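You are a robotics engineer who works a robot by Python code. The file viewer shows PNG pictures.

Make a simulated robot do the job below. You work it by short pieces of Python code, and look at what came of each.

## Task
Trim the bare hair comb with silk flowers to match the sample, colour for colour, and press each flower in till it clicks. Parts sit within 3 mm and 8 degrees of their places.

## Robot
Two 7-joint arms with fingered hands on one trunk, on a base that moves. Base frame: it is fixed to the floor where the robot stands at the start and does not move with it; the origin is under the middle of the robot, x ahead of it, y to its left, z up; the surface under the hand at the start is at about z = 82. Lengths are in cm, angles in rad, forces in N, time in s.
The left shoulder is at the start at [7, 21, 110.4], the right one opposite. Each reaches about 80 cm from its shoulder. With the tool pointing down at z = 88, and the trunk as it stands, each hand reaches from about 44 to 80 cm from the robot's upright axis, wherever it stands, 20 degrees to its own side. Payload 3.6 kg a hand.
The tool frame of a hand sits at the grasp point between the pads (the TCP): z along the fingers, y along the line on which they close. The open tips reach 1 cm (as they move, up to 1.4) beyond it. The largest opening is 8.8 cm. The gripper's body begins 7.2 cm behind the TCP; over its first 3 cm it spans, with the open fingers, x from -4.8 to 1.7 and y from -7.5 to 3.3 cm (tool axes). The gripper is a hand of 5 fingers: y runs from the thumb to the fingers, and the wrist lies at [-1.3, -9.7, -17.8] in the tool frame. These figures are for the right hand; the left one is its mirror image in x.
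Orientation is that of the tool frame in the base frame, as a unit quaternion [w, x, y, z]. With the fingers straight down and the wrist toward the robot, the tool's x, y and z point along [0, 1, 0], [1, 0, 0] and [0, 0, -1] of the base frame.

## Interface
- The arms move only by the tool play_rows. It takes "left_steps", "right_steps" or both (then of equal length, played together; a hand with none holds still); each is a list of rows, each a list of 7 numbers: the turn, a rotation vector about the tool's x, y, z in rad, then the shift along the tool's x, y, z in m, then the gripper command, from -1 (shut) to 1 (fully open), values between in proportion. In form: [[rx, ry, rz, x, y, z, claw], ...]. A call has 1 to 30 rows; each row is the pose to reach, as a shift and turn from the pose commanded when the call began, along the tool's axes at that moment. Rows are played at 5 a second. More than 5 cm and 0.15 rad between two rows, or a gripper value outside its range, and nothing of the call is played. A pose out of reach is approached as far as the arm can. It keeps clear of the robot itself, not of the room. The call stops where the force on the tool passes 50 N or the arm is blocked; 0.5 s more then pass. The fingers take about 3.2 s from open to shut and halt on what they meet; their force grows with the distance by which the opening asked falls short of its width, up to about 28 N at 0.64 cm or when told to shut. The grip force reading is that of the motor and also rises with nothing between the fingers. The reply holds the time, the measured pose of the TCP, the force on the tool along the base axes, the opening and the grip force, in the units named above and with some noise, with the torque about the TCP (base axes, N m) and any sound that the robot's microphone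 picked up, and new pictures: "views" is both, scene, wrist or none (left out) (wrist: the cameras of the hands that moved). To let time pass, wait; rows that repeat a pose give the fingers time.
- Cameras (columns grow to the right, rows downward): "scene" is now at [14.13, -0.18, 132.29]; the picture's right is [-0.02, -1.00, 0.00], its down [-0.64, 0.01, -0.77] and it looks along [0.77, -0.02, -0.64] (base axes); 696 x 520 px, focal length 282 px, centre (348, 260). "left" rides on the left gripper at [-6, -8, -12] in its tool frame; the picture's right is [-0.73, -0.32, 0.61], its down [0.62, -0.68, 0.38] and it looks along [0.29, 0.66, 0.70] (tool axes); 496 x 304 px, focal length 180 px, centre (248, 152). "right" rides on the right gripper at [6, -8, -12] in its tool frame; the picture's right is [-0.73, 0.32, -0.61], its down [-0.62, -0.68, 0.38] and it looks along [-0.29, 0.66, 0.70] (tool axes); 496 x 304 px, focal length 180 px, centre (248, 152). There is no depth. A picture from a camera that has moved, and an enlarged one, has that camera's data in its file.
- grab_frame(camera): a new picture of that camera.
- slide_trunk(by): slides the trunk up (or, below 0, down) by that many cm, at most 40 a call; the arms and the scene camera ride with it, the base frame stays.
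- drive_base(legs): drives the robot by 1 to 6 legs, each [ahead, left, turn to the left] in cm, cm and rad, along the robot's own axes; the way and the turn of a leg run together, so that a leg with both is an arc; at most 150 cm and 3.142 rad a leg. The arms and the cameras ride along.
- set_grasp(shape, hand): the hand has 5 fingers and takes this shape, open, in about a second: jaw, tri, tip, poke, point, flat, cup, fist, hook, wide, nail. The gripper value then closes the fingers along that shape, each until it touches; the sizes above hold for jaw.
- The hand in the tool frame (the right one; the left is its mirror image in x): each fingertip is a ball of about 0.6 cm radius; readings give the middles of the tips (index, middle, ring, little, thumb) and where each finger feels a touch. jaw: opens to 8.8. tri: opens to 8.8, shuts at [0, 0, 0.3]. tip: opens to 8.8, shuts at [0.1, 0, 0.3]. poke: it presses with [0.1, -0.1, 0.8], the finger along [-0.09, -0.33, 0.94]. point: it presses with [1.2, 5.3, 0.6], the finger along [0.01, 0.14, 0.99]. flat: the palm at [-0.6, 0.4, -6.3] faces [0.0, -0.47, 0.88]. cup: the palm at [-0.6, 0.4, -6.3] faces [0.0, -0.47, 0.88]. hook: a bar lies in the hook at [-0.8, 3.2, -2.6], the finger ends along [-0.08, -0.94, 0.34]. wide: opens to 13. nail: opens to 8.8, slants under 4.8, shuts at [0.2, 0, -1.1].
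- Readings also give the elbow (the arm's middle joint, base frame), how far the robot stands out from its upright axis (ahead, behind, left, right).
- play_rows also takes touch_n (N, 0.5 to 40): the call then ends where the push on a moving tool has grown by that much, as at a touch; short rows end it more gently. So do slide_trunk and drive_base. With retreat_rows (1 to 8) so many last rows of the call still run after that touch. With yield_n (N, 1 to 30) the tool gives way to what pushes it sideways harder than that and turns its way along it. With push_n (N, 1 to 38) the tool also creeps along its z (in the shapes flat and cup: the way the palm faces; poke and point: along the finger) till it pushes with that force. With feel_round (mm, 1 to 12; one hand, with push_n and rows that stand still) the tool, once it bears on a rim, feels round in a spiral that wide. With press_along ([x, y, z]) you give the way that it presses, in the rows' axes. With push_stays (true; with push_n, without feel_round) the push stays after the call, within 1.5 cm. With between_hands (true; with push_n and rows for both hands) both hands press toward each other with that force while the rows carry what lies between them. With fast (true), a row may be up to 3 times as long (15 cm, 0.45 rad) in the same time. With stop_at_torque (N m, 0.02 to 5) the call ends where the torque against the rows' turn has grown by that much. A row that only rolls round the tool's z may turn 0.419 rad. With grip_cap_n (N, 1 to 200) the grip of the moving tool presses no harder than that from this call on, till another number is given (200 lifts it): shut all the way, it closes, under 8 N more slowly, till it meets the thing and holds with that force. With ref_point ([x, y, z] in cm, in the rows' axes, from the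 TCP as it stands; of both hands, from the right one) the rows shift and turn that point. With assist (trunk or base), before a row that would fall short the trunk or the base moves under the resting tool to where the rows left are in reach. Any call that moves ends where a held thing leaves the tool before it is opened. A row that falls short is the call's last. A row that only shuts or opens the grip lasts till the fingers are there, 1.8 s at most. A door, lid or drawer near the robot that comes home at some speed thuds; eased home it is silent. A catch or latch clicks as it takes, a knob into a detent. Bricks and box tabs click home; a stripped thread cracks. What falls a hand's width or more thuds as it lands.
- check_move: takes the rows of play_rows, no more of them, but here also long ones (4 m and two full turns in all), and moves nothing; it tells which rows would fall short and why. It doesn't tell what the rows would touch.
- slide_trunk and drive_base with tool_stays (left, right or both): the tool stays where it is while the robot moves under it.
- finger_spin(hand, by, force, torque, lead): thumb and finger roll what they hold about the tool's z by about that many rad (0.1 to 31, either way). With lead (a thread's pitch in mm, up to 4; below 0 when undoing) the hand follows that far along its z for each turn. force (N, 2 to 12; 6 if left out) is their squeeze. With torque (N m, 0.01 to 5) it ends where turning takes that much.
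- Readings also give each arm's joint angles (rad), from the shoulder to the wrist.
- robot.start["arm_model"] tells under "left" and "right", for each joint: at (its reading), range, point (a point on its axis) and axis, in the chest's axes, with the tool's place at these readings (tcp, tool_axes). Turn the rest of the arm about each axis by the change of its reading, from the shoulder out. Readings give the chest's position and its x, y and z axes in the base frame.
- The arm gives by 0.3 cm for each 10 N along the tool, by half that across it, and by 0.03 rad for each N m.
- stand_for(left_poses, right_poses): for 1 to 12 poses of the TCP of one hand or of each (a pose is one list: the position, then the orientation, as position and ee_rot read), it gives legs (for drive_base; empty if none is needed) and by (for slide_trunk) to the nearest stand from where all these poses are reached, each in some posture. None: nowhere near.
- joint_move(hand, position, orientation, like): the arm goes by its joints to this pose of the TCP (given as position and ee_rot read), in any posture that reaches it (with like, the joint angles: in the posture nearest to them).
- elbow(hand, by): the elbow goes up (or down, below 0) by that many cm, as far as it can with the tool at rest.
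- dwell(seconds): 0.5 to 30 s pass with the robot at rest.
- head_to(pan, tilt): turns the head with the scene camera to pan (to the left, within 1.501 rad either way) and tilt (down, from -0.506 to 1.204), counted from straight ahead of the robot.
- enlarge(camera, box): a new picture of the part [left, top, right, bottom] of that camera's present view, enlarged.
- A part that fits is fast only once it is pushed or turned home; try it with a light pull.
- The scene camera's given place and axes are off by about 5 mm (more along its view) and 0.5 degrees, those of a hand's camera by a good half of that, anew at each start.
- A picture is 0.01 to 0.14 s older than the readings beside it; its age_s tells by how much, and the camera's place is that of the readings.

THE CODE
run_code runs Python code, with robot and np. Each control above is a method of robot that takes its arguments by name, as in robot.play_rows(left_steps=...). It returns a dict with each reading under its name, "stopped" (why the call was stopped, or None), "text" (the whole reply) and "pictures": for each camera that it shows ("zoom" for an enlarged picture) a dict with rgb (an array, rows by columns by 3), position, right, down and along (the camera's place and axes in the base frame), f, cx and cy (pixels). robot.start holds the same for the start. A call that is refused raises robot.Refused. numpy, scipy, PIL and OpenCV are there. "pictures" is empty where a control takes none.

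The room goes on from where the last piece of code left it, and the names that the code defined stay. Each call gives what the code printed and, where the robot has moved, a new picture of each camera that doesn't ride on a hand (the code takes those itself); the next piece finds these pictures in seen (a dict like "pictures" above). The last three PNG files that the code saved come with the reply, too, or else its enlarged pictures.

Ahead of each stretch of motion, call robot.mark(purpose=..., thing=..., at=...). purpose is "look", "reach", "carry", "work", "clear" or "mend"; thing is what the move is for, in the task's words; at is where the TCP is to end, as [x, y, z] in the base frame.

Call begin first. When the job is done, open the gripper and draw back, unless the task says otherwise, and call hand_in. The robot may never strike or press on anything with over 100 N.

Request:
begin()

```text
The code runs in /workdir/runs/start0.
time: 0.0
left_position: [51.71, 23.37, 114.35]
left_ee_rot: [0.0, 0.707, 0.707, -0.001]
left_wrist_force: [-0.3, -0.5, -0.3]
left_wrist_torque: [-0.02, 0.01, 0.01]
left_finger_gap: 8.77
left_grasp_force: 0.0
left_shape: jaw
left_fingertips: [[-0.5, 4.87, 0.2], [0.87, 5.02, 0.3], [2.24, 4.97, -0.02], [3.66, 4.84, -1.52], [-0.1, -5.03, 0.1]]
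left_joint angles: [2.297, 0.963, -1.785, 1.827, 1.578, -1.412, 0.857]
left_elbow: [22.25, 44.35, 123.03]
right_position: [52.37, -24.52, 106.3]
right_ee_rot: [-0.001, 0.707, 0.707, -0.001]
right_wrist_force: [-0.4, -0.1, -0.2]
right_wrist_torque: [-0.01, 0.02, 0.0]
right_finger_gap: 8.79
right_grasp_force: 0.0
right_shape: jaw
right_fingertips: [[0.39, 4.9, 0.13], [-0.86, 4.98, 0.28], [-2.28, 5.04, -0.06], [-3.54, 4.86, -1.59], [0.01, -4.98, 0.07]]
right_joint angles: [1.918, 1.068, -1.538, 1.957, 1.347, -1.412, 0.904]
right_elbow: [23.49, -46.41, 116.49]
trunk travel left (down, up): [-64.0, 30.0]
robot x, y, heading: [-0.02, -0.15, -0.004]
stands out: [58.7, 26.7, 51.6, 53.1]
chest position: [0.31, -0.05, 110.49]
chest axes: [[1.0, 0.0, -0.0026], [0.0, 1.0, 0.0001], [0.0026, -0.0001, 1.0]]
head pan, tilt: [-0.019, 0.695]
at 0 s; pictures: scene
```

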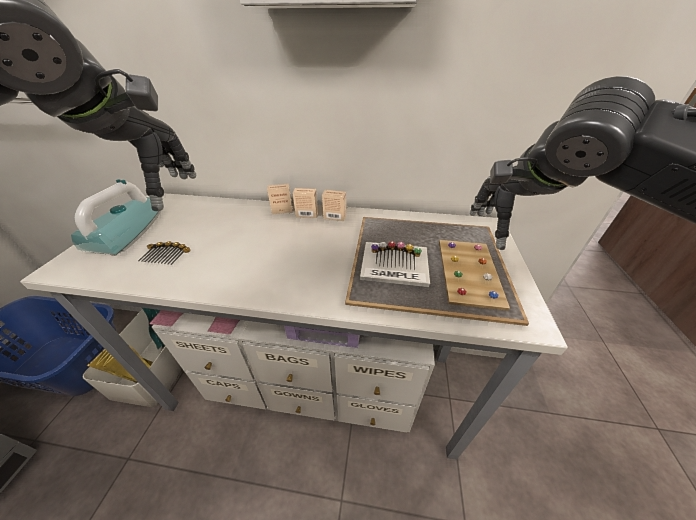

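```python
from PIL import Image
print(robot.start.keys())
def sv(p,name):
    Image.fromarray(p['rgb']).save(name)
Z={}
for n,b in dict(bare=[125,225,205,285],sample=[355,225,440,289],fl=[430,230,520,310]).items():
    r=robot.enlarge(camera='scene',box=b)
    p=r['pictures']['zoom'];Z[n]=p
    print(r['text'][-400:]); print({k:v for k,v in p.items() if k!='rgb'},p['rgb'].shape)
    sv(p,n+'.png')
```

```text
dict_keys(['stopped', 'text', 'time', 'left_position', 'left_ee_rot', 'left_wrist_force', 'left_wrist_torque', 'left_finger_gap', 'left_grasp_force', 'left_shape', 'left_fingertips', 'left_joint angles', 'left_elbow', 'right_position', 'right_ee_rot', 'right_wrist_force', 'right_wrist_torque', 'right_finger_gap', 'right_grasp_force', 'right_shape', 'right_fingertips', 'right_joint angles', 'right_elbow', 'trunk travel left (down, up)', 'robot x, y, heading', 'stands out', 'chest position', 'chest axes', 'head pan, tilt', 'pictures', 'arm_model'])
8.67 times; it has an f, cx and cy of its own
{'position': array([ 14.13,  -0.18, 132.29]), 'right': array([-0.02  , -0.9998,  0.    ]), 'down': array([-0.6413,  0.0128, -0.7672]), 'along': array([ 0.767 , -0.0153, -0.6414]), 'f': 2445.1, 'cx': 1934.0, 'cy': 303.3, 'age_s': 0.025} (520, 696, 3)
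8.13 times; it has an f, cx and cy of its own
{'position': array([ 14.13,  -0.18, 132.29]), 'right': array([-0.02  , -0.9998,  0.    ]), 'down': array([-0.6413,  0.0128, -0.7672]), 'along': array([ 0.767 , -0.0153, -0.6414]), 'f': 2292.3, 'cx': -54.2, 'cy': 284.4, 'age_s': 0.025} (520, 696, 3)
6.50 times; it has an f, cx and cy of its own
{'position': array([ 14.13,  -0.18, 132.29]), 'right': array([-0.02  , -0.9998,  0.    ]), 'down': array([-0.6413,  0.0128, -0.7672]), 'along': array([ 0.767 , -0.0153, -0.6414]), 'f': 1833.9, 'cx': -477.5, 'cy': 195.0, 'age_s': 0.025} (520, 696, 3)
at 0 s; pictures: bare.png, sample.png, fl.png
```

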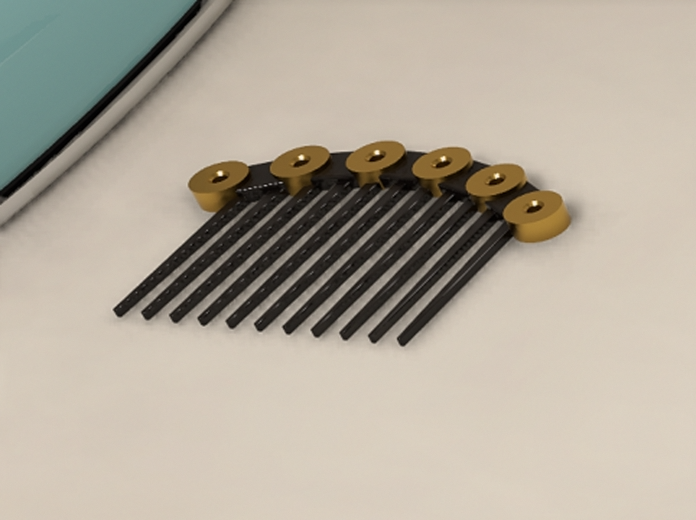

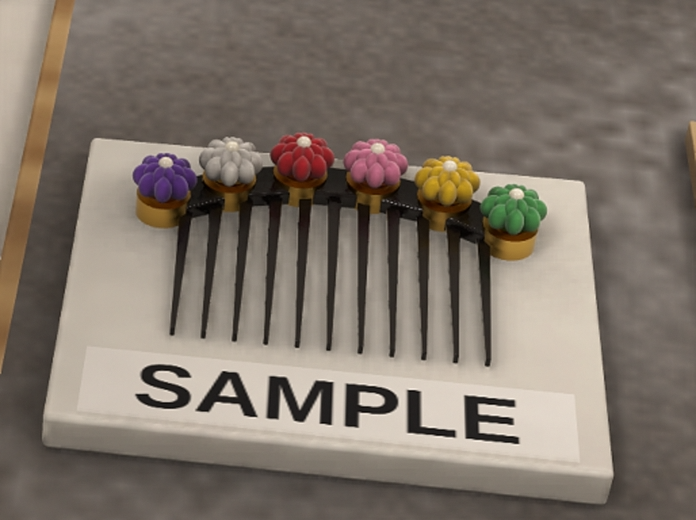

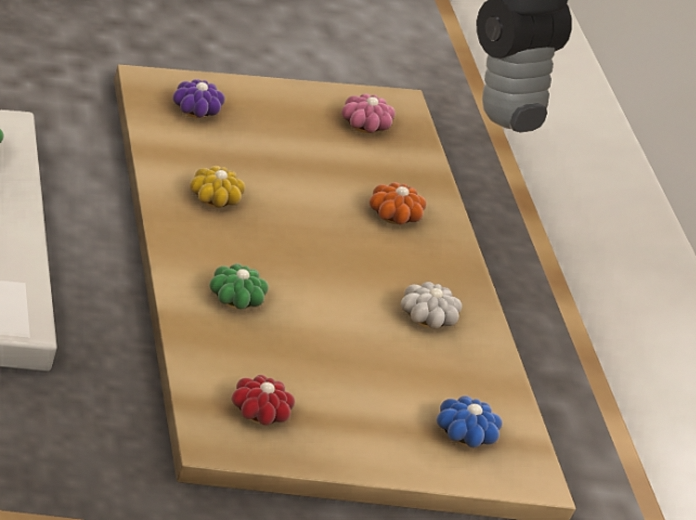

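```python
def ray(p,u,v):
    d=p['along']+p['right']*(u-p['cx'])/p['f']+p['down']*(v-p['cy'])/p['f']
    return np.array(p['position'],float),d/np.linalg.norm(d)
def atz(p,u,v,z):
    o,d=ray(p,u,v); return o+d*(z-o[2])/d[2]
def proj(p,X):
    q=np.array(X,float)-p['position']; a=q@p['along']
    return np.array([p['cx']+p['f']*(q@p['right'])/a,p['cy']+p['f']*(q@p['down'])/a])
np.set_printoptions(precision=2,suppress=True,linewidth=150)
for uv in [(219,177),(301,160),(377,156),(442,163),(495,180),(534,207)]:
    print(atz(Z['bare'],*uv,83))
print()
for uv in [(166,162),(232,145),(304,141),(378,147),(449,164),(516,193)]:
    print(atz(Z['sample'],*uv,86))
print()
for uv in [(202,87),(373,101),(221,174),(402,191),(243,274),(437,293),(268,388),(475,409)]:
    print(atz(Z['fl'],*uv,85))
W={}
for c in ['left','right']:
    r=robot.grab_frame(camera=c); p=r['pictures'][c]; W[c]=p
    Image.fromarray(p['rgb']).resize((992,608),Image.LANCZOS).save(c+'.png')
print(robot.start['arm_model'])
```

```text
[80.82 55.95 83.  ]
[81.73 53.68 83.  ]
[81.9  51.21 83.  ]
[81.46 48.83 83.  ]
[80.46 46.64 83.  ]
[78.95 44.71 83.  ]

[75.75 -8.82 86.  ]
[ 76.67 -11.15  86.  ]
[ 76.85 -13.62  86.  ]
[ 76.46 -16.08  86.  ]
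[ 75.45 -18.31  86.  ]
[ 73.82 -20.23  86.  ]

[ 77.37 -30.84  85.  ]
[ 76.23 -37.85  85.  ]
[ 71.45 -29.8   85.  ]
[ 70.22 -36.76  85.  ]
[ 65.42 -28.76  85.  ]
[ 64.22 -35.74  85.  ]
[ 59.41 -27.71  85.  ]
[ 58.24 -34.67  85.  ]
{'left': {'at': [2.29616, 0.96342, -1.78512, 1.82649, 1.5776, -1.41267, 0.85748], 'range': [[-1.15192, 2.96706], [-0.40143, 2.56563], [-2.56563, 2.56563], [0.03491, 2.51327], [-2.86234, 2.86234], [-1.41372, 1.41372], [-3.00197, 3.00197]], 'point': [[6.71, 14.24, 0.03], [6.71, 21.04, 0.03], [10.64, 28.59, 3.53], [21.94, 44.6, 12.77], [29.36, 39.54, 16.6], [41.41, 24.74, 21.89], [44.74, 24.73, 17.51]], 'axis': [[0.0, -1.0, 0.0001], [-0.6654, 0.0001, 0.7465], [-0.4261, -0.8211, -0.3797], [0.5198, 0.1213, -0.8456], [-0.6086, 0.7473, -0.2669], [-0.6031, -0.6542, -0.4564], [-0.6051, 0.0023, 0.7962]], 'slides': [False, False, False, False, False, False, False], 'tcp': [51.17, 23.44, 4.15], 'tool_axes': [[0.0016, 1.0, -0.0017], [1.0, -0.0016, 0.0041], [0.0041, -0.0017, -1.0]]}, 'right': {'at': [1.91742, 1.06797, -1.53833, 1.95651, 1.34809, -1.41232, 0.90408], 'range': [[-1.15192, 2.96706], [-0.40143, 2.56563], [-2.56563, 2.56563], [0.03491, 2.51327], [-2.86234, 2.86234], [-1.41372, 1.41372], [-3.00197, 3.00197]], 'point': [[6.71, -14.23, 0.03], [6.71, -21.02, 0.03], [10.88, -29.09, 1.55], [22.97, -46.5, 6.05], [30.5, -41.11, 9.13], [42.02, -25.74, 13.96], [45.35, -25.74, 9.58]], 'axis': [[0.0, -1.0, 0.0001], [0.3421, -0.0001, -0.9397], [0.4528, -0.8762, 0.1649], [-0.3687, -0.0156, 0.9294], [0.5818, 0.7759, 0.2438], [0.6256, -0.6185, 0.4754], [0.605, -0.0001, -0.7963]], 'slides': [False, False, False, False, False, False, False], 'tcp': [51.78, -24.48, -3.79], 'tool_axes': [[0.0001, 1.0, 0.0], [1.0, -0.0001, 0.0039], [0.0039, 0.0, -1.0]]}}
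at 0 s; pictures: left.png, right.png
```

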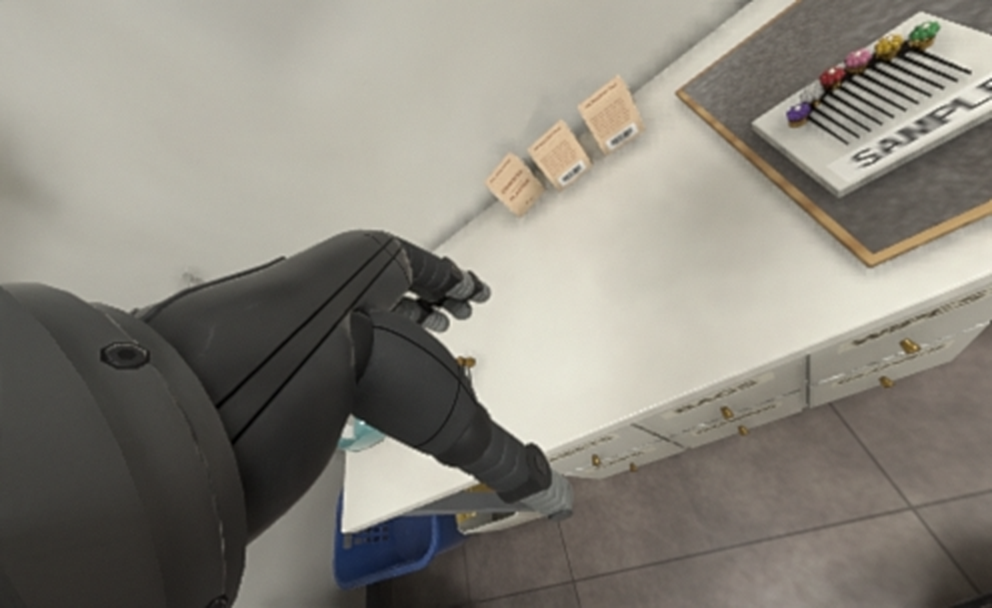

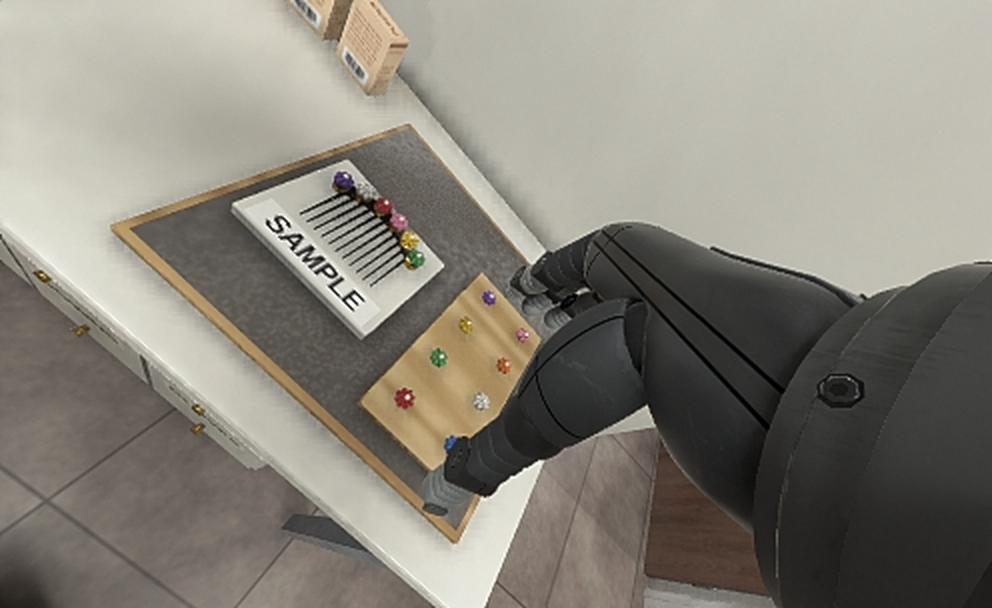

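```python
def zoom(c,b,name=None):
    r=robot.enlarge(camera=c,box=[int(x) for x in b]); p=r['pictures']['zoom']
    if name: sv(p,name+'.png'); Z[name]=p
    return p
p=zoom('right',[165,130,295,230],'rfl'); print({k:v for k,v in p.items() if k!='rgb'},p['rgb'].shape)
p=zoom('right',[140,75,240,145],'rsa')
p=zoom('left',[380,0,490,70],'lsa')
```

```text
{'position': array([ 44.35, -18.47, 118.25]), 'right': array([ 0.32, -0.73,  0.61]), 'down': array([-0.68, -0.62, -0.38]), 'along': array([ 0.66, -0.29, -0.7 ]), 'f': 546.3, 'cx': 302.7, 'cy': 66.9, 'age_s': 0.041} (304, 496, 3)
at 0 s; pictures: rfl.png, rsa.png, lsa.png
```

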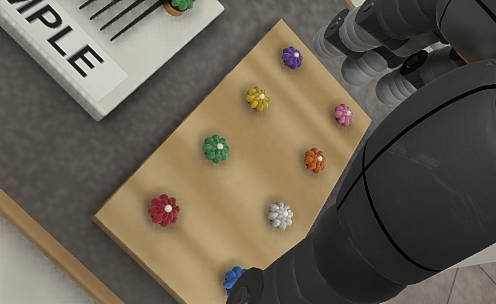

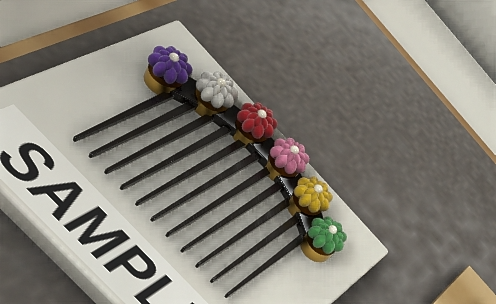

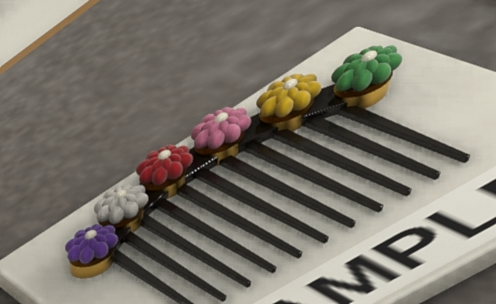

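```python
def tri(obs):
    A=np.zeros((3,3));b=np.zeros(3);rs=[]
    for p,u,v in obs:
        o,d=ray(p,u,v);M=np.eye(3)-np.outer(d,d);A+=M;b+=M@o;rs.append((o,M))
    X=np.linalg.solve(A,b)
    return X,np.array([np.linalg.norm(M@(X-o)) for o,M in rs])
s=[(166,162),(232,145),(304,141),(378,147),(449,164),(516,193)]
rr=[(174,57),(220,83),(261,114),(294,149),(318,188),(333,230)]
ll=[(91,234),(121,194),(165,154),(222,118),(291,83),(370,55)]
for a,b,c in zip(s,rr,ll):
    print(tri([(Z['sample'],*a),(Z['rsa'],*b),(Z['lsa'],*c)]), tri([(Z['rsa'],*b),(Z['lsa'],*c)]))
f=[(202,87),(373,101),(221,174),(402,191),(243,274),(437,293),(268,388)]
g=[(296,55),(349,114),(262,96),(320,159),(220,146),(286,215),(168,209)]
for a,b in zip(f,g): print(tri([(Z['fl'],*a),(Z['rfl'],*b)]))
S0=robot.start['pictures']['scene']
for uv in [(21,283),(566,346),(505,215),(160,193),(346,301),(528,322)]: print(uv,atz(S0,*uv,82))
for uv in [(173,408),(452,457),(411,432),(203,399),(110,402),(60,392)]: print(uv,atz(S0,*uv,0))
```

```text
(array([74.31, -8.96, 86.51]), array([0.55, 0.36, 0.32])) (array([74.42, -9.2 , 86.02]), array([0.12, 0.12]))
(array([ 75.05, -11.24,  86.56]), array([0.6 , 0.4 , 0.32])) (array([ 75.19, -11.51,  86.01]), array([0.09, 0.09]))
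(array([ 75.25, -13.67,  86.58]), array([0.58, 0.4 , 0.32])) (array([ 75.4 , -13.97,  86.03]), array([0.11, 0.11]))
(array([ 74.79, -16.05,  86.61]), array([0.59, 0.39, 0.39])) (array([ 74.97, -16.38,  86.02]), array([0.16, 0.16]))
(array([ 73.74, -18.24,  86.69]), array([0.59, 0.42, 0.36])) (array([ 73.94, -18.62,  86.06]), array([0.14, 0.14]))
(array([ 72.2 , -20.16,  86.65]), array([0.6 , 0.45, 0.35])) (array([ 72.42, -20.6 ,  85.97]), array([0.13, 0.13]))
(array([ 75.77, -30.58,  85.88]), array([0.49, 0.49]))
(array([ 73.03, -36.49,  87.32]), array([0.5, 0.5]))
(array([ 69.76, -29.45,  86.13]), array([0.47, 0.47]))
(array([ 67.64, -35.59,  87.11]), array([0.45, 0.45]))
(array([ 63.9 , -28.39,  86.19]), array([0.43, 0.43]))
(array([ 62.11, -34.75,  86.94]), array([0.43, 0.43]))
(array([ 58.06, -27.37,  86.22]), array([0.41, 0.41]))
(21, 283) [66.85 81.6  82.  ]
(566, 346) [ 46.08 -45.23  82.  ]
(505, 215) [ 97.28 -55.78  82.  ]
(160, 193) [116.27  70.78  82.  ]
(346, 301) [59.15 -0.6  82.  ]
(528, 322) [ 52.21 -40.56  82.  ]
(173, 408) [70.26 77.33  0.  ]
(452, 457) [ 49.17 -42.32   0.  ]
(411, 432) [ 58.44 -27.7    0.  ]
(203, 399) [73.99 65.34  0.  ]
(110, 402) [ 73.49 107.27   0.  ]
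(60, 392) [ 78.58 133.57   0.  ]
at 0 s; pictures: none, as the robot has not moved
```

```python
from scipy.spatial.transform import Rotation as Rot
R0=np.array([[0,1,0],[1,0,0],[0,0,-1.]])
def Ryaw(deg): return Rot.from_euler('z',deg,degrees=True).as_matrix()@R0
def quat(R):
    q=Rot.from_matrix(R).as_quat(); return [float(q[3]),float(q[0]),float(q[1]),float(q[2])]
def mat(q): return Rot.from_quat([q[1],q[2],q[3],q[0]]).as_matrix()
def pose(p,yaw): return [float(x) for x in p]+quat(Ryaw(yaw))
for yf,yc in [(-45,20),(-30,10),(-45,35)]:
    P=[pose([75,-37.5,86],yf),pose([76,-30.5,86],yf),pose([58.5,-27.5,86],yf),pose([80,56,85],yc+10),pose([78,44.5,85],yc-10)]
    for h in ['right','left']:
        try:
            r=robot.stand_for(**{h+'_poses':P}); print(h,yf,yc,r['text'])
        except Exception as e: print(h,e)
with np.printoptions(precision=5):
    for k in ['position','right','down','along']: print(W['right'][k],np.linalg.norm(W['right'][k]))
```

```text
right -45 20 legs: [[30.0, 22.5, 0.0], [0.0, 0.0, 0.524]]
by: 0.0
left -45 20 legs: [[30.0, 7.5, 0.0], [0.0, 0.0, -1.047]]
by: 0.0
right -30 10 legs: [[30.0, 22.5, 0.0], [0.0, 0.0, 0.524]]
by: 0.0
left -30 10 legs: [[30.0, 7.5, 0.0], [0.0, 0.0, -1.047]]
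by: 0.0
right -45 35 legs: [[30.0, 22.5, 0.0], [0.0, 0.0, 0.524]]
by: 0.0
left -45 35 legs: [[22.5, 7.5, 0.0], [0.0, 0.0, -1.047]]
by: 0.0
[ 44.35 -18.47 118.25] 127.63669495877743
[ 0.3234 -0.7257  0.6072] 0.9999599441977663
[-0.6817 -0.6238 -0.3824] 1.000035544368299
[ 0.6563 -0.2903 -0.6965] 1.0000580133172274
at 0 s; pictures: scene
```

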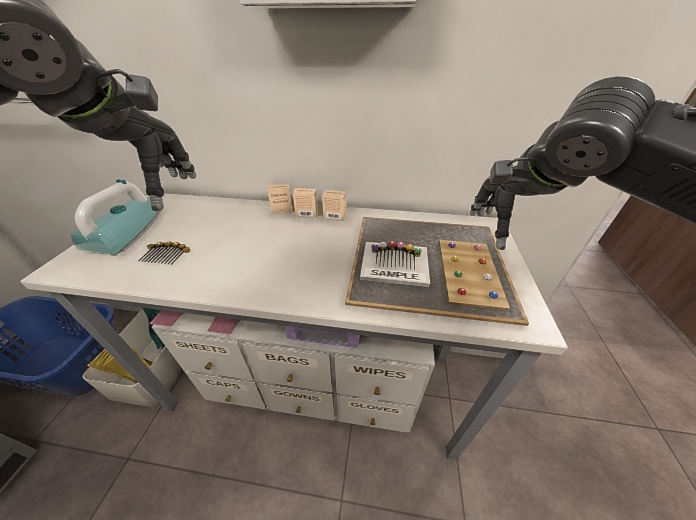

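```python
from scipy.optimize import least_squares
AM=robot.start['arm_model']
def fk(h,q):
    m=AM[h];R=np.eye(3);t=np.zeros(3);pts=[]
    for i in range(7):
        a=np.array(m['axis'][i]);a/=np.linalg.norm(a);p=np.array(m['point'][i])
        pts.append(R@p+t)
        Ri=Rot.from_rotvec(a*(q[i]-m['at'][i])).as_matrix()
        t=t+R@(p-Ri@p);R=R@Ri
    return R@np.array(m['tcp'])+t,R@np.array(m['tool_axes']).T,np.array(pts)
def ik(h,p,R,stand,q0=None,cz=110.4):
    Rb=Rot.from_euler('z',stand[2],degrees=True).as_matrix();c=np.array([stand[0],stand[1],cz])+Rb@[0.3,0,0]
    pc=Rb.T@(np.array(p)-c);Rc=Rb.T@R
    rg=np.array(AM[h]['range']);mid=rg.mean(1);hw=(rg[:,1]-rg[:,0])/2
    def f(q):
        t,Rr,_=fk(h,q)
        return np.r_[t-pc,30*Rot.from_matrix(Rr@Rc.T).as_rotvec(),0.3*((q-mid)/hw)**3]
    q0=np.clip(AM[h]['at'] if q0 is None else q0,rg[:,0]+1e-3,rg[:,1]-1e-3)
    s=least_squares(f,q0,bounds=(rg[:,0],rg[:,1]))
    pts=fk(h,s.x)[2]@Rb.T+c
    return s.x,np.linalg.norm(s.fun[:6]),pts
for stand in [(25,24,25),(27,25,20),(24,25,30)]:
    print(stand)
    for p,y in [([75,-37.5,86],-25),([76,-30.5,86],-25),([58.5,-27.5,86],-25),([63,-35.5,86],-25),([80,56,85],15),([81,51,85],0),([78,44.5,85],-15),([70,10,94],0)]:
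        q,e,pts=ik('right',p,Ryaw(y),stand);print(p,y,q,round(e,2),'elbow',pts[3])
r=robot.enlarge(camera='scene',box=[440,240,490,278]);sv(r['pictures']['zoom'],'a.png')
zoom('scene',[50,170,210,290],'b')
zoom('right',[185,185,225,213],'c');
```

```text
(25, 24, 25)
[75, -37.5, 86] -25 [ 1.22  2.09 -1.72  1.37  1.74 -0.53  0.16] 0.0 elbow [ 41.11 -22.65 114.33]
[76, -30.5, 86] -25 [ 0.72  2.13 -1.5   1.66  1.49 -0.31  0.72] 0.0 elbow [ 43.85 -20.87 120.83]
[58.5, -27.5, 86] -25 [ 0.79  2.55 -1.87  2.12  0.33 -0.1   1.71] 0.01 elbow [ 32.44 -17.14 126.61]
[63, -35.5, 86] -25 [ 1.03  2.41 -1.83  1.73  1.91 -0.27  0.04] 0.0 elbow [ 33.1  -20.29 120.6 ]
[80, 56, 85] 15 [ 1.6  -0.04 -1.92  1.06  1.11 -1.14  1.49] 0.0 elbow [ 66.24  24.45 110.54]
[81, 51, 85] 0 [ 1.73  0.   -2.1   1.2   1.24 -1.2   1.79] 0.0 elbow [ 66.92  22.97 113.78]
[78, 44.5, 85] -15 [ 1.91  0.03 -2.3   1.5   1.4  -1.23  2.19] 0.0 elbow [ 66.6   21.43 118.92]
[70, 10, 94] 0 [ 0.01  2.12 -0.15  2.51  1.14 -0.99  1.63] 3.33 elbow [ 53.79 -14.94 126.05]
(27, 25, 20)
[75, -37.5, 86] -25 [ 1.14  2.03 -1.64  1.4   1.74 -0.51  0.18] 0.0 elbow [ 41.22 -22.86 114.81]
[76, -30.5, 86] -25 [ 0.74  2.08 -1.43  1.68  1.43 -0.37  0.73] 0.0 elbow [ 42.93 -21.63 119.82]
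[58.5, -27.5, 86] -25 [ 0.77  2.51 -1.81  2.14  0.39 -0.11  1.62] 0.01 elbow [ 32.24 -17.24 126.49]
[63, -35.5, 86] -25 [ 1.02  2.36 -1.78  1.75  1.85 -0.29  0.07] 0.0 elbow [ 32.72 -20.44 120.23]
[80, 56, 85] 15 [ 1.6  -0.13 -1.91  1.07  1.1  -1.16  1.5 ] 0.0 elbow [ 66.68  24.35 110.45]
[81, 51, 85] 0 [ 1.73 -0.09 -2.09  1.21  1.24 -1.21  1.8 ] 0.0 elbow [ 67.34  22.91 113.8 ]
[78, 44.5, 85] -15 [ 1.91 -0.06 -2.27  1.5   1.41 -1.24  2.2 ] 0.0 elbow [ 66.94  21.47 119.02]
[70, 10, 94] 0 [ 2.55  1.44 -2.49  2.51  1.11 -1.41  1.43] 3.77 elbow [ 55.97 -18.93 114.  ]
(24, 25, 30)
[75, -37.5, 86] -25 [ 1.44  2.17 -1.8   1.26  1.73 -0.63  0.03] 0.0 elbow [ 41.27 -20.49 111.7 ]
[76, -30.5, 86] -25 [ 0.9   2.18 -1.66  1.57  1.67 -0.34  0.48] 0.0 elbow [ 43.6  -18.97 119.59]
[58.5, -27.5, 86] -25 [ 0.76  2.57 -1.97  2.03 -0.93 -0.06  3.  ] 0.27 elbow [ 34.82 -14.92 127.19]
[63, -35.5, 86] -25 [ 1.14  2.48 -1.89  1.63  2.03 -0.35 -0.14] 0.01 elbow [ 33.   -18.36 118.85]
[80, 56, 85] 15 [ 1.66  0.12 -1.99  1.22  1.11 -1.13  1.57] 0.0 elbow [ 67.79  24.69 112.04]
[81, 51, 85] 0 [ 1.77  0.16 -2.16  1.34  1.23 -1.19  1.85] 0.0 elbow [ 68.1   23.37 115.07]
[78, 44.5, 85] -15 [ 1.95  0.18 -2.35  1.61  1.37 -1.23  2.23] 0.0 elbow [ 67.53  21.97 119.78]
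[70, 10, 94] 0 [ 0.38  2.12 -0.55  2.51  1.15 -0.96  1.5 ] 3.58 elbow [ 51.27 -14.69 124.95]
at 0 s; pictures: a.png, b.png, c.png
```

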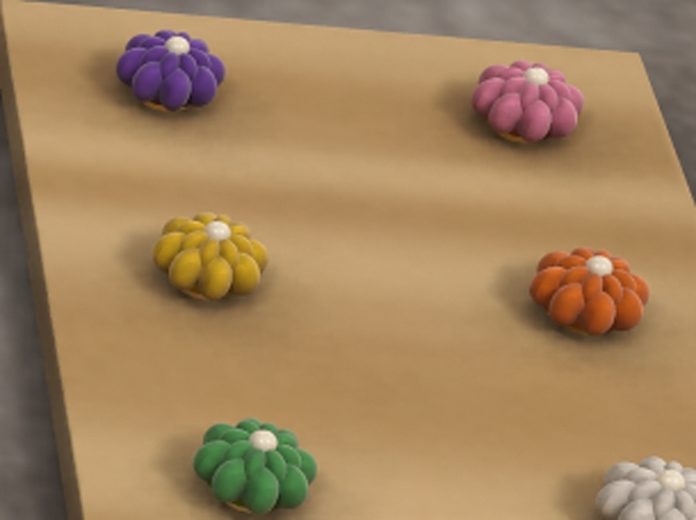

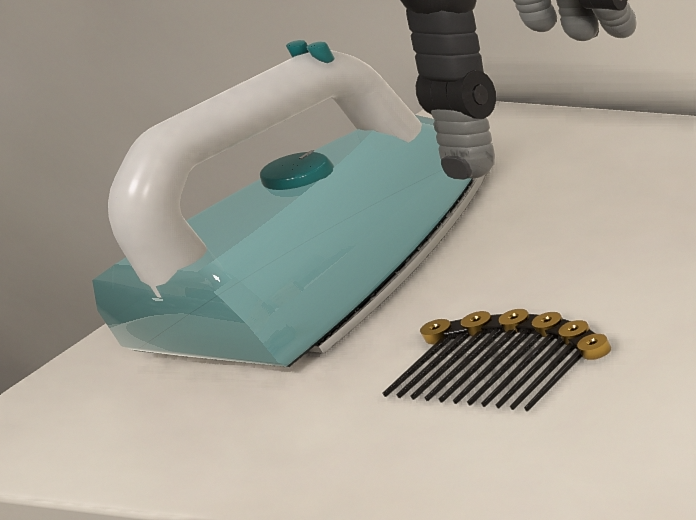

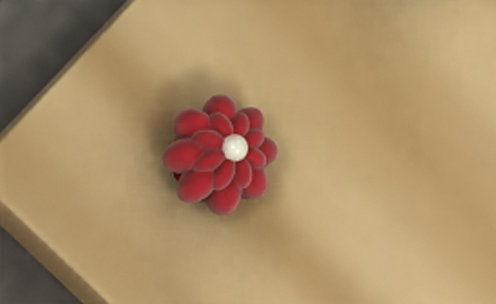

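```python
for stand in [(24,23,15),(25,21,10),(23,22,20),(24,25,15)]:
    print(stand)
    for p,y in [([75,-37.5,86],-45),([76,-30.5,86],-45),([58.5,-27.5,86],-45),([58.5,-27.5,86],-10),([63,-35.5,86],-45),([79,55,85],20),([80,51,85],10),([77,44.5,85],-5),([80,10,92],-10)]:
        q,e,pts=ik('right',p,Ryaw(y),stand);print(p,y,q,round(e,2),'elbow',pts[3])
for uv in [(271,213),(295,218),(323,220),(344,221)]: print(atz(S0,*uv,82))
zoom('scene',[150,300,450,520],'b');
```

```text
(24, 23, 15)
[75, -37.5, 86] -45 [ 0.49  1.88 -1.08  1.48  1.27 -0.62  1.1 ] 0.0 elbow [ 42.03 -25.01 117.11]
[76, -30.5, 86] -45 [ 0.36  1.9  -0.92  1.7   1.08 -0.74  1.41] 0.0 elbow [ 42.85 -24.53 118.32]
[58.5, -27.5, 86] -45 [ 0.81  2.33 -1.56  2.27  0.68 -0.65  1.7 ] 0.01 elbow [ 29.12 -22.5  123.46]
[58.5, -27.5, 86] -10 [ 0.62  2.36 -1.6   2.11  0.91 -0.01  1.  ] 0.0 elbow [ 31.07 -21.34 126.4 ]
[63, -35.5, 86] -45 [ 0.75  2.19 -1.49  1.9   0.99 -0.5   1.37] 0.0 elbow [ 32.97 -23.91 121.9 ]
[79, 55, 85] 20 [ 1.46 -0.3  -1.7   0.75  0.98 -1.11  1.16] 0.01 elbow [ 60.41  23.26 106.91]
[80, 51, 85] 10 [ 1.55 -0.2  -1.86  0.93  1.07 -1.16  1.42] 0.01 elbow [ 62.39  20.72 109.11]
[77, 44.5, 85] -5 [ 1.78 -0.11 -2.13  1.32  1.27 -1.22  1.91] 0.0 elbow [ 63.52  17.92 115.36]
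[80, 10, 92] -10 [ 2.04  1.03 -2.15  2.11  1.02 -1.28  1.62] 0.01 elbow [ 58.73 -15.47 117.04]
(25, 21, 10)
[75, -37.5, 86] -45 [ 0.27  1.83 -0.78  1.58  1.16 -0.71  1.21] 0.0 elbow [ 41.19 -28.14 116.65]
[76, -30.5, 86] -45 [ 0.05  1.86 -0.55  1.77  1.03 -0.82  1.49] 0.0 elbow [ 42.82 -27.47 117.96]
[58.5, -27.5, 86] -45 [ 0.81  2.23 -1.47  2.35  0.67 -0.79  1.71] 0.01 elbow [ 28.36 -26.1  122.06]
[58.5, -27.5, 86] -10 [ 0.71  2.3  -1.51  2.21  0.95 -0.18  0.93] 0.0 elbow [ 28.16 -24.9  124.48]
[63, -35.5, 86] -45 [ 0.77  2.12 -1.4   1.99  0.92 -0.64  1.42] 0.0 elbow [ 31.33 -27.31 120.48]
[79, 55, 85] 20 [ 1.38 -0.4  -1.57  0.73  0.83 -1.11  1.12] 2.35 elbow [ 59.25  20.59 105.47]
[80, 51, 85] 10 [ 1.39 -0.4  -1.58  0.69  0.81 -1.22  1.24] 0.53 elbow [ 59.28  20.6  105.67]
[77, 44.5, 85] -5 [ 1.7  -0.27 -2.04  1.13  1.24 -1.26  1.81] 0.01 elbow [ 61.99  17.16 112.99]
[80, 10, 92] -10 [ 2.06  0.81 -2.19  2.06  1.07 -1.22  1.71] 0.0 elbow [ 59.83 -15.06 119.67]
(23, 22, 20)
[75, -37.5, 86] -45 [ 0.59  1.96 -1.26  1.5   1.3  -0.56  1.13] 0.0 elbow [ 42.89 -24.5  118.38]
[76, -30.5, 86] -45 [ 0.53  1.97 -1.13  1.72  1.08 -0.71  1.43] 0.0 elbow [ 43.36 -24.17 119.17]
[58.5, -27.5, 86] -45 [ 0.76  2.4  -1.63  2.28  0.6  -0.59  1.82] 0.01 elbow [ 30.99 -21.69 125.36]
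[58.5, -27.5, 86] -10 [ 0.73  2.43 -1.71  2.11  1.64 -0.03  0.24] 0.01 elbow [ 30.64 -21.22 126.03]
[63, -35.5, 86] -45 [ 0.69  2.27 -1.57  1.91  0.94 -0.41  1.5 ] 0.0 elbow [ 34.94 -23.05 123.82]
[79, 55, 85] 20 [ 1.48 -0.2  -1.74  0.8   1.01 -1.11  1.2 ] 0.01 elbow [ 61.32  23.04 107.44]
[80, 51, 85] 10 [ 1.58 -0.11 -1.9   0.97  1.1  -1.16  1.46] 0.0 elbow [ 63.09  20.68 109.77]
[77, 44.5, 85] -5 [ 1.8  -0.03 -2.16  1.35  1.28 -1.21  1.94] 0.0 elbow [ 63.96  18.11 115.86]
[80, 10, 92] -10 [ 2.04  1.15 -2.14  2.14  0.99 -1.33  1.6 ] 0.01 elbow [ 59.08 -15.96 115.72]
(24, 25, 15)
[75, -37.5, 86] -45 [ 0.51  1.86 -1.09  1.4   1.35 -0.6   0.98] 0.0 elbow [ 42.25 -23.11 116.44]
[76, -30.5, 86] -45 [ 0.39  1.89 -0.96  1.64  1.13 -0.71  1.32] 0.0 elbow [ 42.69 -22.68 117.9 ]
[58.5, -27.5, 86] -45 [ 0.8   2.33 -1.57  2.2   0.72 -0.59  1.65] 0.0 elbow [ 29.27 -20.46 123.62]
[58.5, -27.5, 86] -10 [ 0.91  2.36 -1.68  2.03  1.77 -0.22  0.02] 0.0 elbow [ 27.01 -20.43 122.23]
[63, -35.5, 86] -45 [ 0.71  2.18 -1.49  1.82  1.08 -0.43  1.3 ] 0.0 elbow [ 33.76 -21.9  122.12]
[79, 55, 85] 20 [ 1.5  -0.21 -1.77  0.92  1.01 -1.11  1.24] 0.01 elbow [ 62.22  22.85 107.95]
[80, 51, 85] 10 [ 1.6  -0.13 -1.91  1.06  1.09 -1.15  1.48] 0.0 elbow [ 63.57  20.69 110.31]
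[77, 44.5, 85] -5 [ 1.81 -0.06 -2.15  1.41  1.26 -1.2   1.95] 0.0 elbow [ 64.07  18.31 116.29]
[80, 10, 92] -10 [ 2.    1.12 -2.1   2.12  1.   -1.29  1.55] 0.01 elbow [ 57.44 -15.21 115.68]
[100.23  24.84  82.  ]
[96.76 16.1  82.  ]
[95.3   6.57 82.  ]
[94.54 -0.45 82.  ]
at 0 s; pictures: b.png
```

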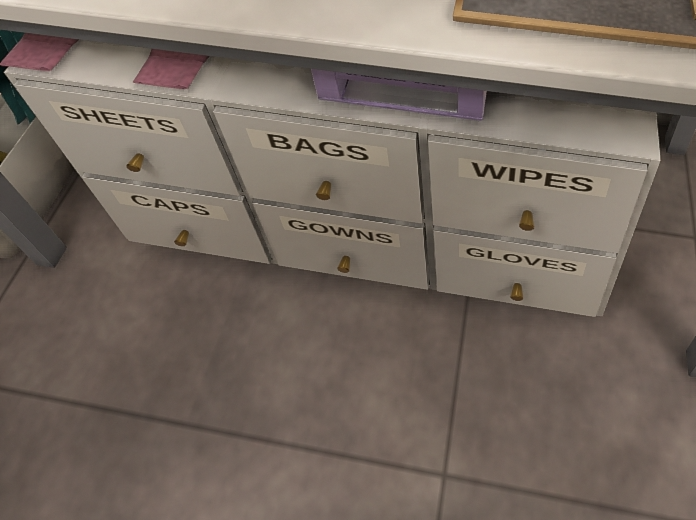

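```python
robot.mark(purpose='look',thing='comb, flowers and the floor before the base',at=[52.4,-24.5,106.3])
r=robot.head_to(pan=-0.6,tilt=0.92);print(r['text'])
```

```text
time: 1.4
left_position: [51.73, 23.36, 114.39]
left_ee_rot: [0.0, 0.707, 0.707, -0.001]
left_wrist_force: [-0.1, -0.2, -0.3]
left_wrist_torque: [0.05, -0.02, -0.02]
left_finger_gap: 8.77
left_grasp_force: 0.0
left_shape: jaw
left_fingertips: [[-0.5, 4.87, 0.2], [0.87, 5.02, 0.3], [2.24, 4.97, -0.02], [3.66, 4.84, -1.52], [-0.1, -5.03, 0.1]]
left_joint angles: [2.297, 0.962, -1.785, 1.824, 1.58, -1.414, 0.857]
left_elbow: [22.05, 44.73, 123.29]
right_position: [52.39, -24.52, 106.33]
right_ee_rot: [-0.001, 0.707, 0.707, -0.001]
right_wrist_force: [-0.6, 0.3, 0.1]
right_wrist_torque: [0.0, 0.04, 0.02]
right_finger_gap: 8.79
right_grasp_force: 0.0
right_shape: jaw
right_fingertips: [[0.39, 4.9, 0.13], [-0.86, 4.98, 0.28], [-2.28, 5.04, -0.06], [-3.54, 4.86, -1.59], [0.01, -4.98, 0.07]]
right_joint angles: [1.918, 1.066, -1.538, 1.955, 1.349, -1.414, 0.902]
right_elbow: [23.49, -46.41, 116.49]
trunk travel left (down, up): [-64.0, 30.0]
robot x, y, heading: [-0.02, -0.15, -0.004]
stands out: [58.7, 26.7, 51.6, 53.1]
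chest position: [0.3, -0.05, 110.49]
chest axes: [[1.0, 0.0, -0.0026], [0.0, 1.0, 0.0001], [0.0026, -0.0001, 1.0]]
head pan, tilt: [-0.6, 0.922]
at 1 s; pictures: scene
```

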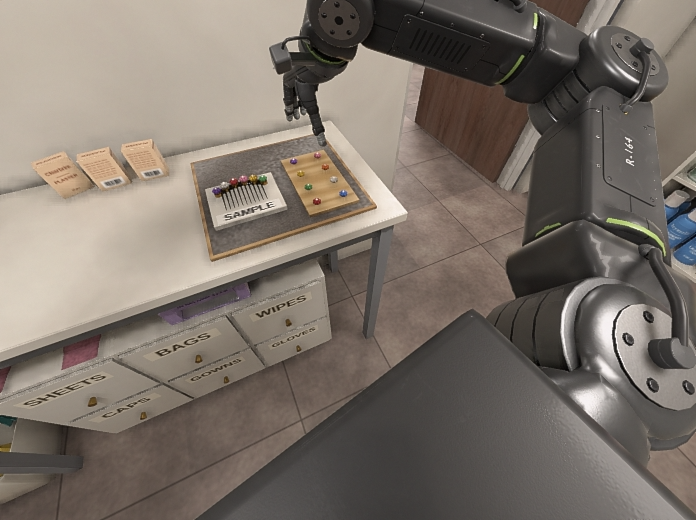

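```python
S1=seen['scene'];print({k:v for k,v in S1.items() if k!='rgb'})
for uv in [(330,410),(470,310),(200,517)]: print(atz(S1,*uv,0),atz(S1,*uv,25),atz(S1,*uv,82),atz(S1,*uv,118))
for uv in [(408,213),(0,355)]: print(atz(S1,*uv,82))
zoom('scene',[275,140,365,215],'fl1');zoom('scene',[200,160,290,230],'sa1');
```

```text
{'position': array([ 11.64,  -4.33, 130.42]), 'right': array([-0.57, -0.82,  0.  ]), 'down': array([-0.66,  0.45, -0.6 ]), 'along': array([ 0.5 , -0.34, -0.8 ]), 'f': 282.1, 'cx': 348.0, 'cy': 260.0, 'age_s': 0.044}
[ 32.98 -10.15   0.  ] [28.89 -9.04 25.  ] [19.56 -6.49 82.  ] [ 13.67  -4.88 118.  ]
[ 31.24 -93.63   0.  ] [ 27.48 -76.51  25.  ] [ 18.92 -37.48  82.  ] [ 13.51 -12.83 118.  ]
[30.4  44.14  0.  ] [26.8  34.85 25.  ] [18.6  13.67 82.  ] [ 13.43   0.29 118.  ]
[ 45.45 -45.5   82.  ]
[58.62 35.63 82.  ]
at 1 s; pictures: fl1.png, sa1.png
```

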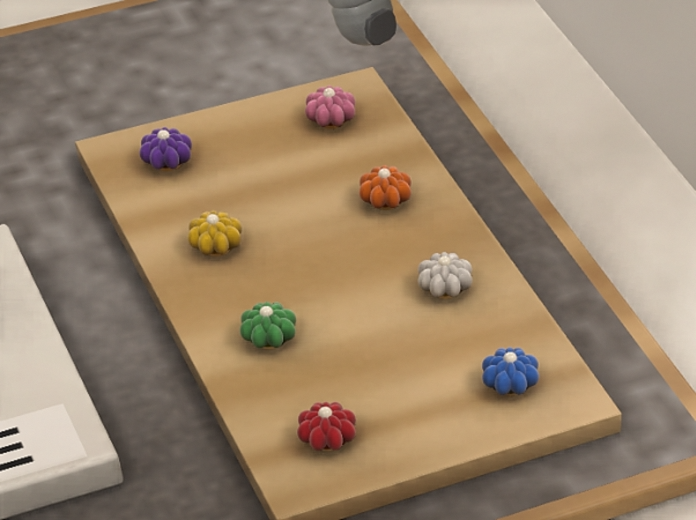

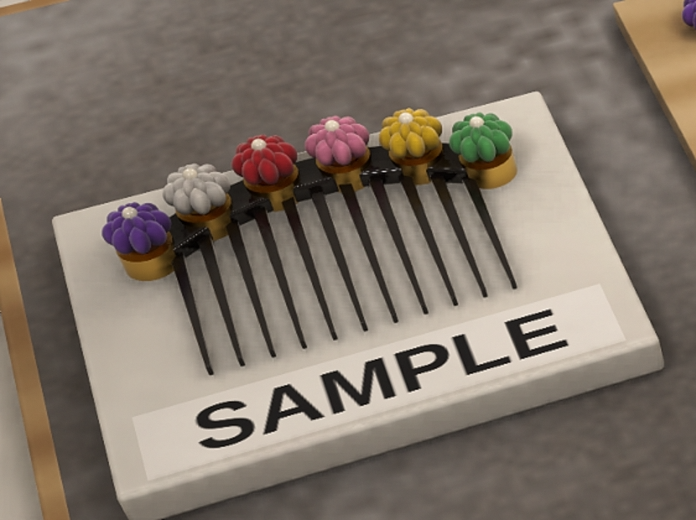

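```python
robot.mark(purpose='reach',thing='silk flowers and bare hair comb',at=[81.6,19.9,106.3])
r=robot.drive_base(legs=[[28.0,20.7,0.353]]);print(r['text']);last=r
```

```text
time: 4.4
left_position: [65.09, 64.51, 114.39]
left_ee_rot: [0.0, 0.577, 0.816, -0.002]
left_wrist_force: [0.4, -0.3, -0.4]
left_wrist_torque: [0.0, 0.0, 0.0]
left_finger_gap: 8.77
left_grasp_force: 0.0
left_shape: jaw
left_fingertips: [[-0.5, 4.87, 0.2], [0.87, 5.02, 0.3], [2.24, 4.97, -0.02], [3.66, 4.84, -1.52], [-0.1, -5.03, 0.1]]
left_joint angles: [2.295, 0.963, -1.785, 1.827, 1.578, -1.414, 0.857]
left_elbow: [30.05, 74.79, 123.18]
right_position: [81.68, 19.62, 106.25]
right_ee_rot: [-0.001, 0.577, 0.817, -0.001]
right_wrist_force: [0.0, -0.1, 0.4]
right_wrist_torque: [-0.03, 0.02, 0.0]
right_finger_gap: 8.79
right_grasp_force: 0.1
right_shape: jaw
right_fingertips: [[0.39, 4.9, 0.13], [-0.86, 4.98, 0.28], [-2.28, 5.04, -0.06], [-3.54, 4.86, -1.59], [0.01, -4.98, 0.07]]
right_joint angles: [1.918, 1.068, -1.538, 1.955, 1.349, -1.414, 0.902]
right_elbow: [61.61, -10.94, 116.2]
trunk travel left (down, up): [-64.0, 30.0]
robot x, y, heading: [24.13, 25.25, 0.341]
stands out: [58.7, 26.7, 51.6, 53.2]
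chest position: [24.32, 25.22, 110.41]
chest axes: [[0.9421, 0.3352, -0.0022], [-0.3352, 0.9421, 0.0003], [0.0022, 0.0004, 1.0]]
head pan, tilt: [-0.6, 0.922]
at 4 s; pictures: scene
```

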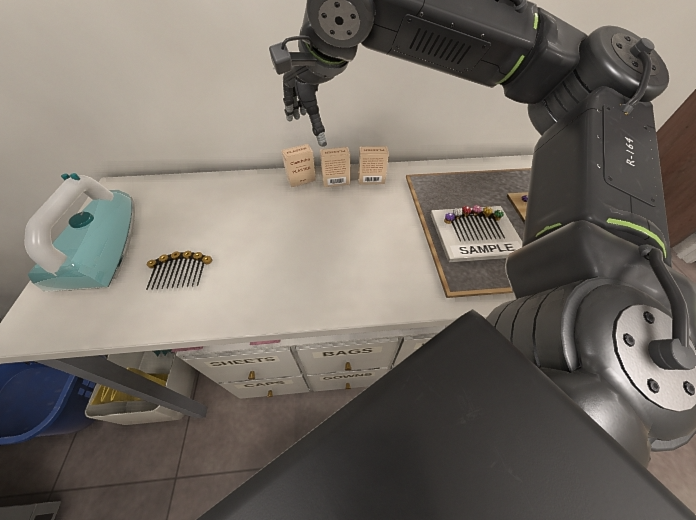

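```python
S2=seen['scene']
def zoomat(c,X,half,name=None,cam=None):
    if cam is None: cam=robot.grab_frame(camera=c)['pictures'][c]
    u,v=proj(cam,X);H,Wd=cam['rgb'].shape[:2];hh=half*H/Wd
    b=[round(u-half),round(v-hh),round(u+half),round(v+hh)]
    dx=max(0,-b[0])-max(0,b[2]-Wd);dy=max(0,-b[1])-max(0,b[3]-H)
    b=[b[0]+dx,b[1]+dy,b[2]+dx,b[3]+dy]
    return zoom(c,b,name)
C=[78,50,83]
for c in ['left','right']:
    cam=robot.grab_frame(camera=c)['pictures'][c];print(c,proj(cam,C))
zoomat('scene',C,45,'sc2');zoomat('left',C,42,'lc2');zoomat('right',C,50,'rc2');
```

```text
left [395.09 144.94]
right [23.54 76.65]
at 4 s; pictures: sc2.png, lc2.png, rc2.png
```

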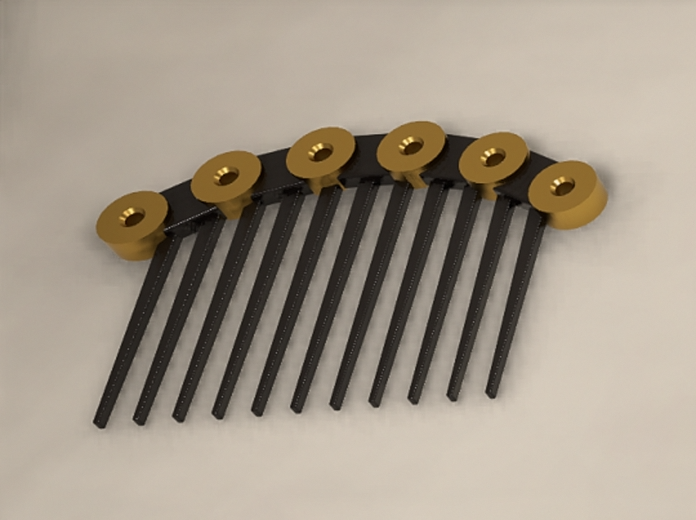

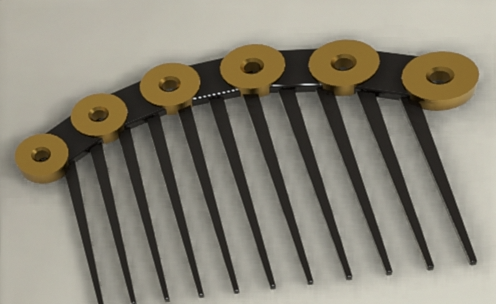

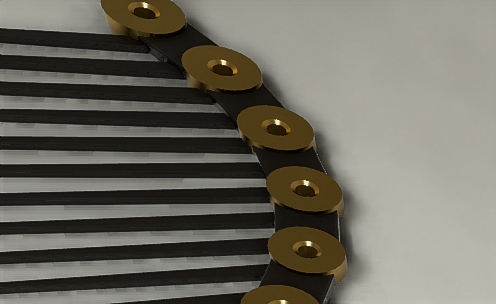

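```python
OBS=[]  # (camera, pic, point name, u, v)
def add(cam,pic,names,uvs):
    for n,uv in zip(names,uvs): OBS.append((cam,{k:v for k,v in Z[pic].items() if k!='rgb'},n,uv[0],uv[1],pic))
SK=['k%d'%i for i in range(6)];SA=['s%d'%i for i in range(6)];FL=['purple','pink','yellow','orange','green','white','red','blue']
add('scene','bare',SK,[(219,177),(301,160),(377,156),(442,163),(495,180),(534,207)])
add('scene','sc2',SK,[(132.5,217),(226,176.5),(320.5,152),(411,146),(493,157),(562.5,186)])
add('left','lc2',SK,[(41,154),(98.5,114),(169.5,84),(252,66),(343.5,62.5),(439.5,75.5)])
add('right','rc2',SK,[(142.5,11),(222,67.5),(276,127),(304,189),(306.5,249.5)])
add('scene','sample',SA,s);add('right','rsa',SA,rr);add('left','lsa',SA,ll)
add('scene','sa1',SA,[(129,213),(190,174),(259,145),(332,126),(406,119),(477,123)])
add('scene','fl',FL,f+[(475,409)]);add('right','rfl',FL,g)
add('scene','fl1',FL,[(163,135),(329,93),(213,219),(384,174),(266,312),(444,260),(326,412),(511,357)])
def corr(p,e):
    B=np.array([p['right'],p['down'],p['along']]).T
    B2=B@Rot.from_rotvec(e[3:]).as_matrix()
    q=dict(p);q['position']=p['position']+B@e[:3];q['right'],q['down'],q['along']=B2.T
    return q
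CAL={c:np.zeros(6) for c in ['scene','left','right']}
def ba(verbose=True):
    names=sorted({o[2] for o in OBS});cams=['scene','left','right']
    X0=np.array([tri([(o[1],o[3],o[4]) for o in OBS if o[2]==n])[0] for n in names])
    sig=dict(scene=[.4,.4,.7,.007,.007,.007],left=[.25,.25,.4,.004,.004,.004],right=[.25,.25,.4,.004,.004,.004])
    def res(x,raw=False):
        E=dict(zip(cams,x[:18].reshape(3,6)));P=dict(zip(names,x[18:].reshape(-1,3)));out=[];cache={}
        for c,p,n,u,v,pic in OBS:
            if pic not in cache: cache[pic]=corr(p,E[c])
            q=cache[pic];o,d=ray(q,u,v);w=P[n]-o;out.append(np.cross(d,w)/(1 if raw else 0.03+0.001*np.linalg.norm(w)))
        if raw: return np.array(out)
        ex=[]
        for G in (SK,SA,FL):
            z=np.array([P[n][2] for n in G]);ex+=list((z-z.mean())/0.02)
        return np.r_[np.concatenate(out),np.concatenate([E[c]/sig[c] for c in cams]),ex]
    so=least_squares(res,np.r_[np.zeros(18),X0.ravel()])
    CAL.update(zip(cams,so.x[:18].reshape(3,6)));P=dict(zip(names,so.x[18:].reshape(-1,3)))
    rw=np.linalg.norm(res(so.x,True),axis=1)
    if verbose:
        for c in cams: print(c,CAL[c][:3],np.degrees(CAL[c][3:]))
        for n in names: print(n,P[n])
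        print({pic:round(float(np.mean([e for e,o in zip(rw,OBS) if o[5]==pic])),3) for pic in dict.fromkeys(o[5] for o in OBS)})
    return P
P=ba()
```

```text
scene [ 0.01  0.36 -0.35] [-0.2   0.33  0.32]
left [-0.04 -0.07 -0.1 ] [ 0.12  0.03 -0.01]
right [-0.09  0.02 -0.02] [ 0.05 -0.15  0.11]
blue [ 57.02 -34.78  85.09]
green [ 64.2  -28.91  85.09]
k0 [80.82 55.61 82.6 ]
k1 [81.66 53.31 82.6 ]
k2 [81.86 50.87 82.6 ]
k3 [81.42 48.45 82.6 ]
k4 [80.39 46.23 82.61]
k5 [78.82 44.34 82.61]
orange [ 68.85 -36.91  85.09]
pink [ 74.74 -38.02  85.09]
purple [ 75.98 -31.03  85.09]
red [ 58.25 -27.87  85.09]
s0 [74.12 -9.14 86.41]
s1 [ 74.89 -11.43  86.41]
s2 [ 75.09 -13.88  86.41]
s3 [ 74.67 -16.27  86.41]
s4 [ 73.66 -18.49  86.42]
s5 [ 72.08 -20.4   86.41]
white [ 62.94 -35.9   85.09]
yellow [ 70.12 -29.99  85.09]
{'bare': 0.029, 'sc2': 0.015, 'lc2': 0.016, 'rc2': 0.018, 'sample': 0.038, 'rsa': 0.025, 'lsa': 0.024, 'sa1': 0.04, 'fl': 0.023, 'rfl': 0.023, 'fl1': 0.036}
at 4 s; pictures: none, as the robot has not moved
```

```python
import cv2
def overlay(p,cam,circles,name,scale=1,pts=()):
    q=corr(p,CAL[cam]);im=cv2.resize(p['rgb'],None,fx=scale,fy=scale,interpolation=cv2.INTER_CUBIC).copy()
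    for c,rad,col in circles:
        for t in np.linspace(0,2*np.pi,60,endpoint=False):
            u,v=proj(q,np.array(c)+[rad*np.cos(t),rad*np.sin(t),0])*scale
            cv2.circle(im,(int(round(u)),int(round(v))),1,col,-1)
    for c,col in pts:
        u,v=proj(q,c)*scale;cv2.drawMarker(im,(int(round(u)),int(round(v))),col,cv2.MARKER_CROSS,10,1)
    Image.fromarray(im).save(name+'.png')
ez=np.array([0,0,1.])
p=zoomat('scene',P['s0']-ez,16,'s0z')
overlay(p,'scene',[(P['s0']-1.5*ez,0.9,(0,255,0)),(P['s0']-2.4*ez,0.9,(0,255,255)),(P['s0']-0.7*ez,1.0,(255,0,0))],'s0z',pts=[(P['s0'],(255,0,0))])
p=zoomat('scene',P['k5'],16,'k5z')
overlay(p,'scene',[(P['k5'],0.9,(0,255,0)),(P['k5']-0.9*ez,0.9,(0,255,255)),(P['k5'],0.33,(255,0,0))],'k5z')
overlay(Z['fl1'],'scene',[(P[n]-h*ez,rad,col) for n in ['red','green'] for h,rad,col in [(0.7,1.0,(255,255,255)),(1.5,0.6,(0,255,255))]],'o',scale=1.5)
```

```text
at 4 s; pictures: s0z.png, k5z.png, o.png
```

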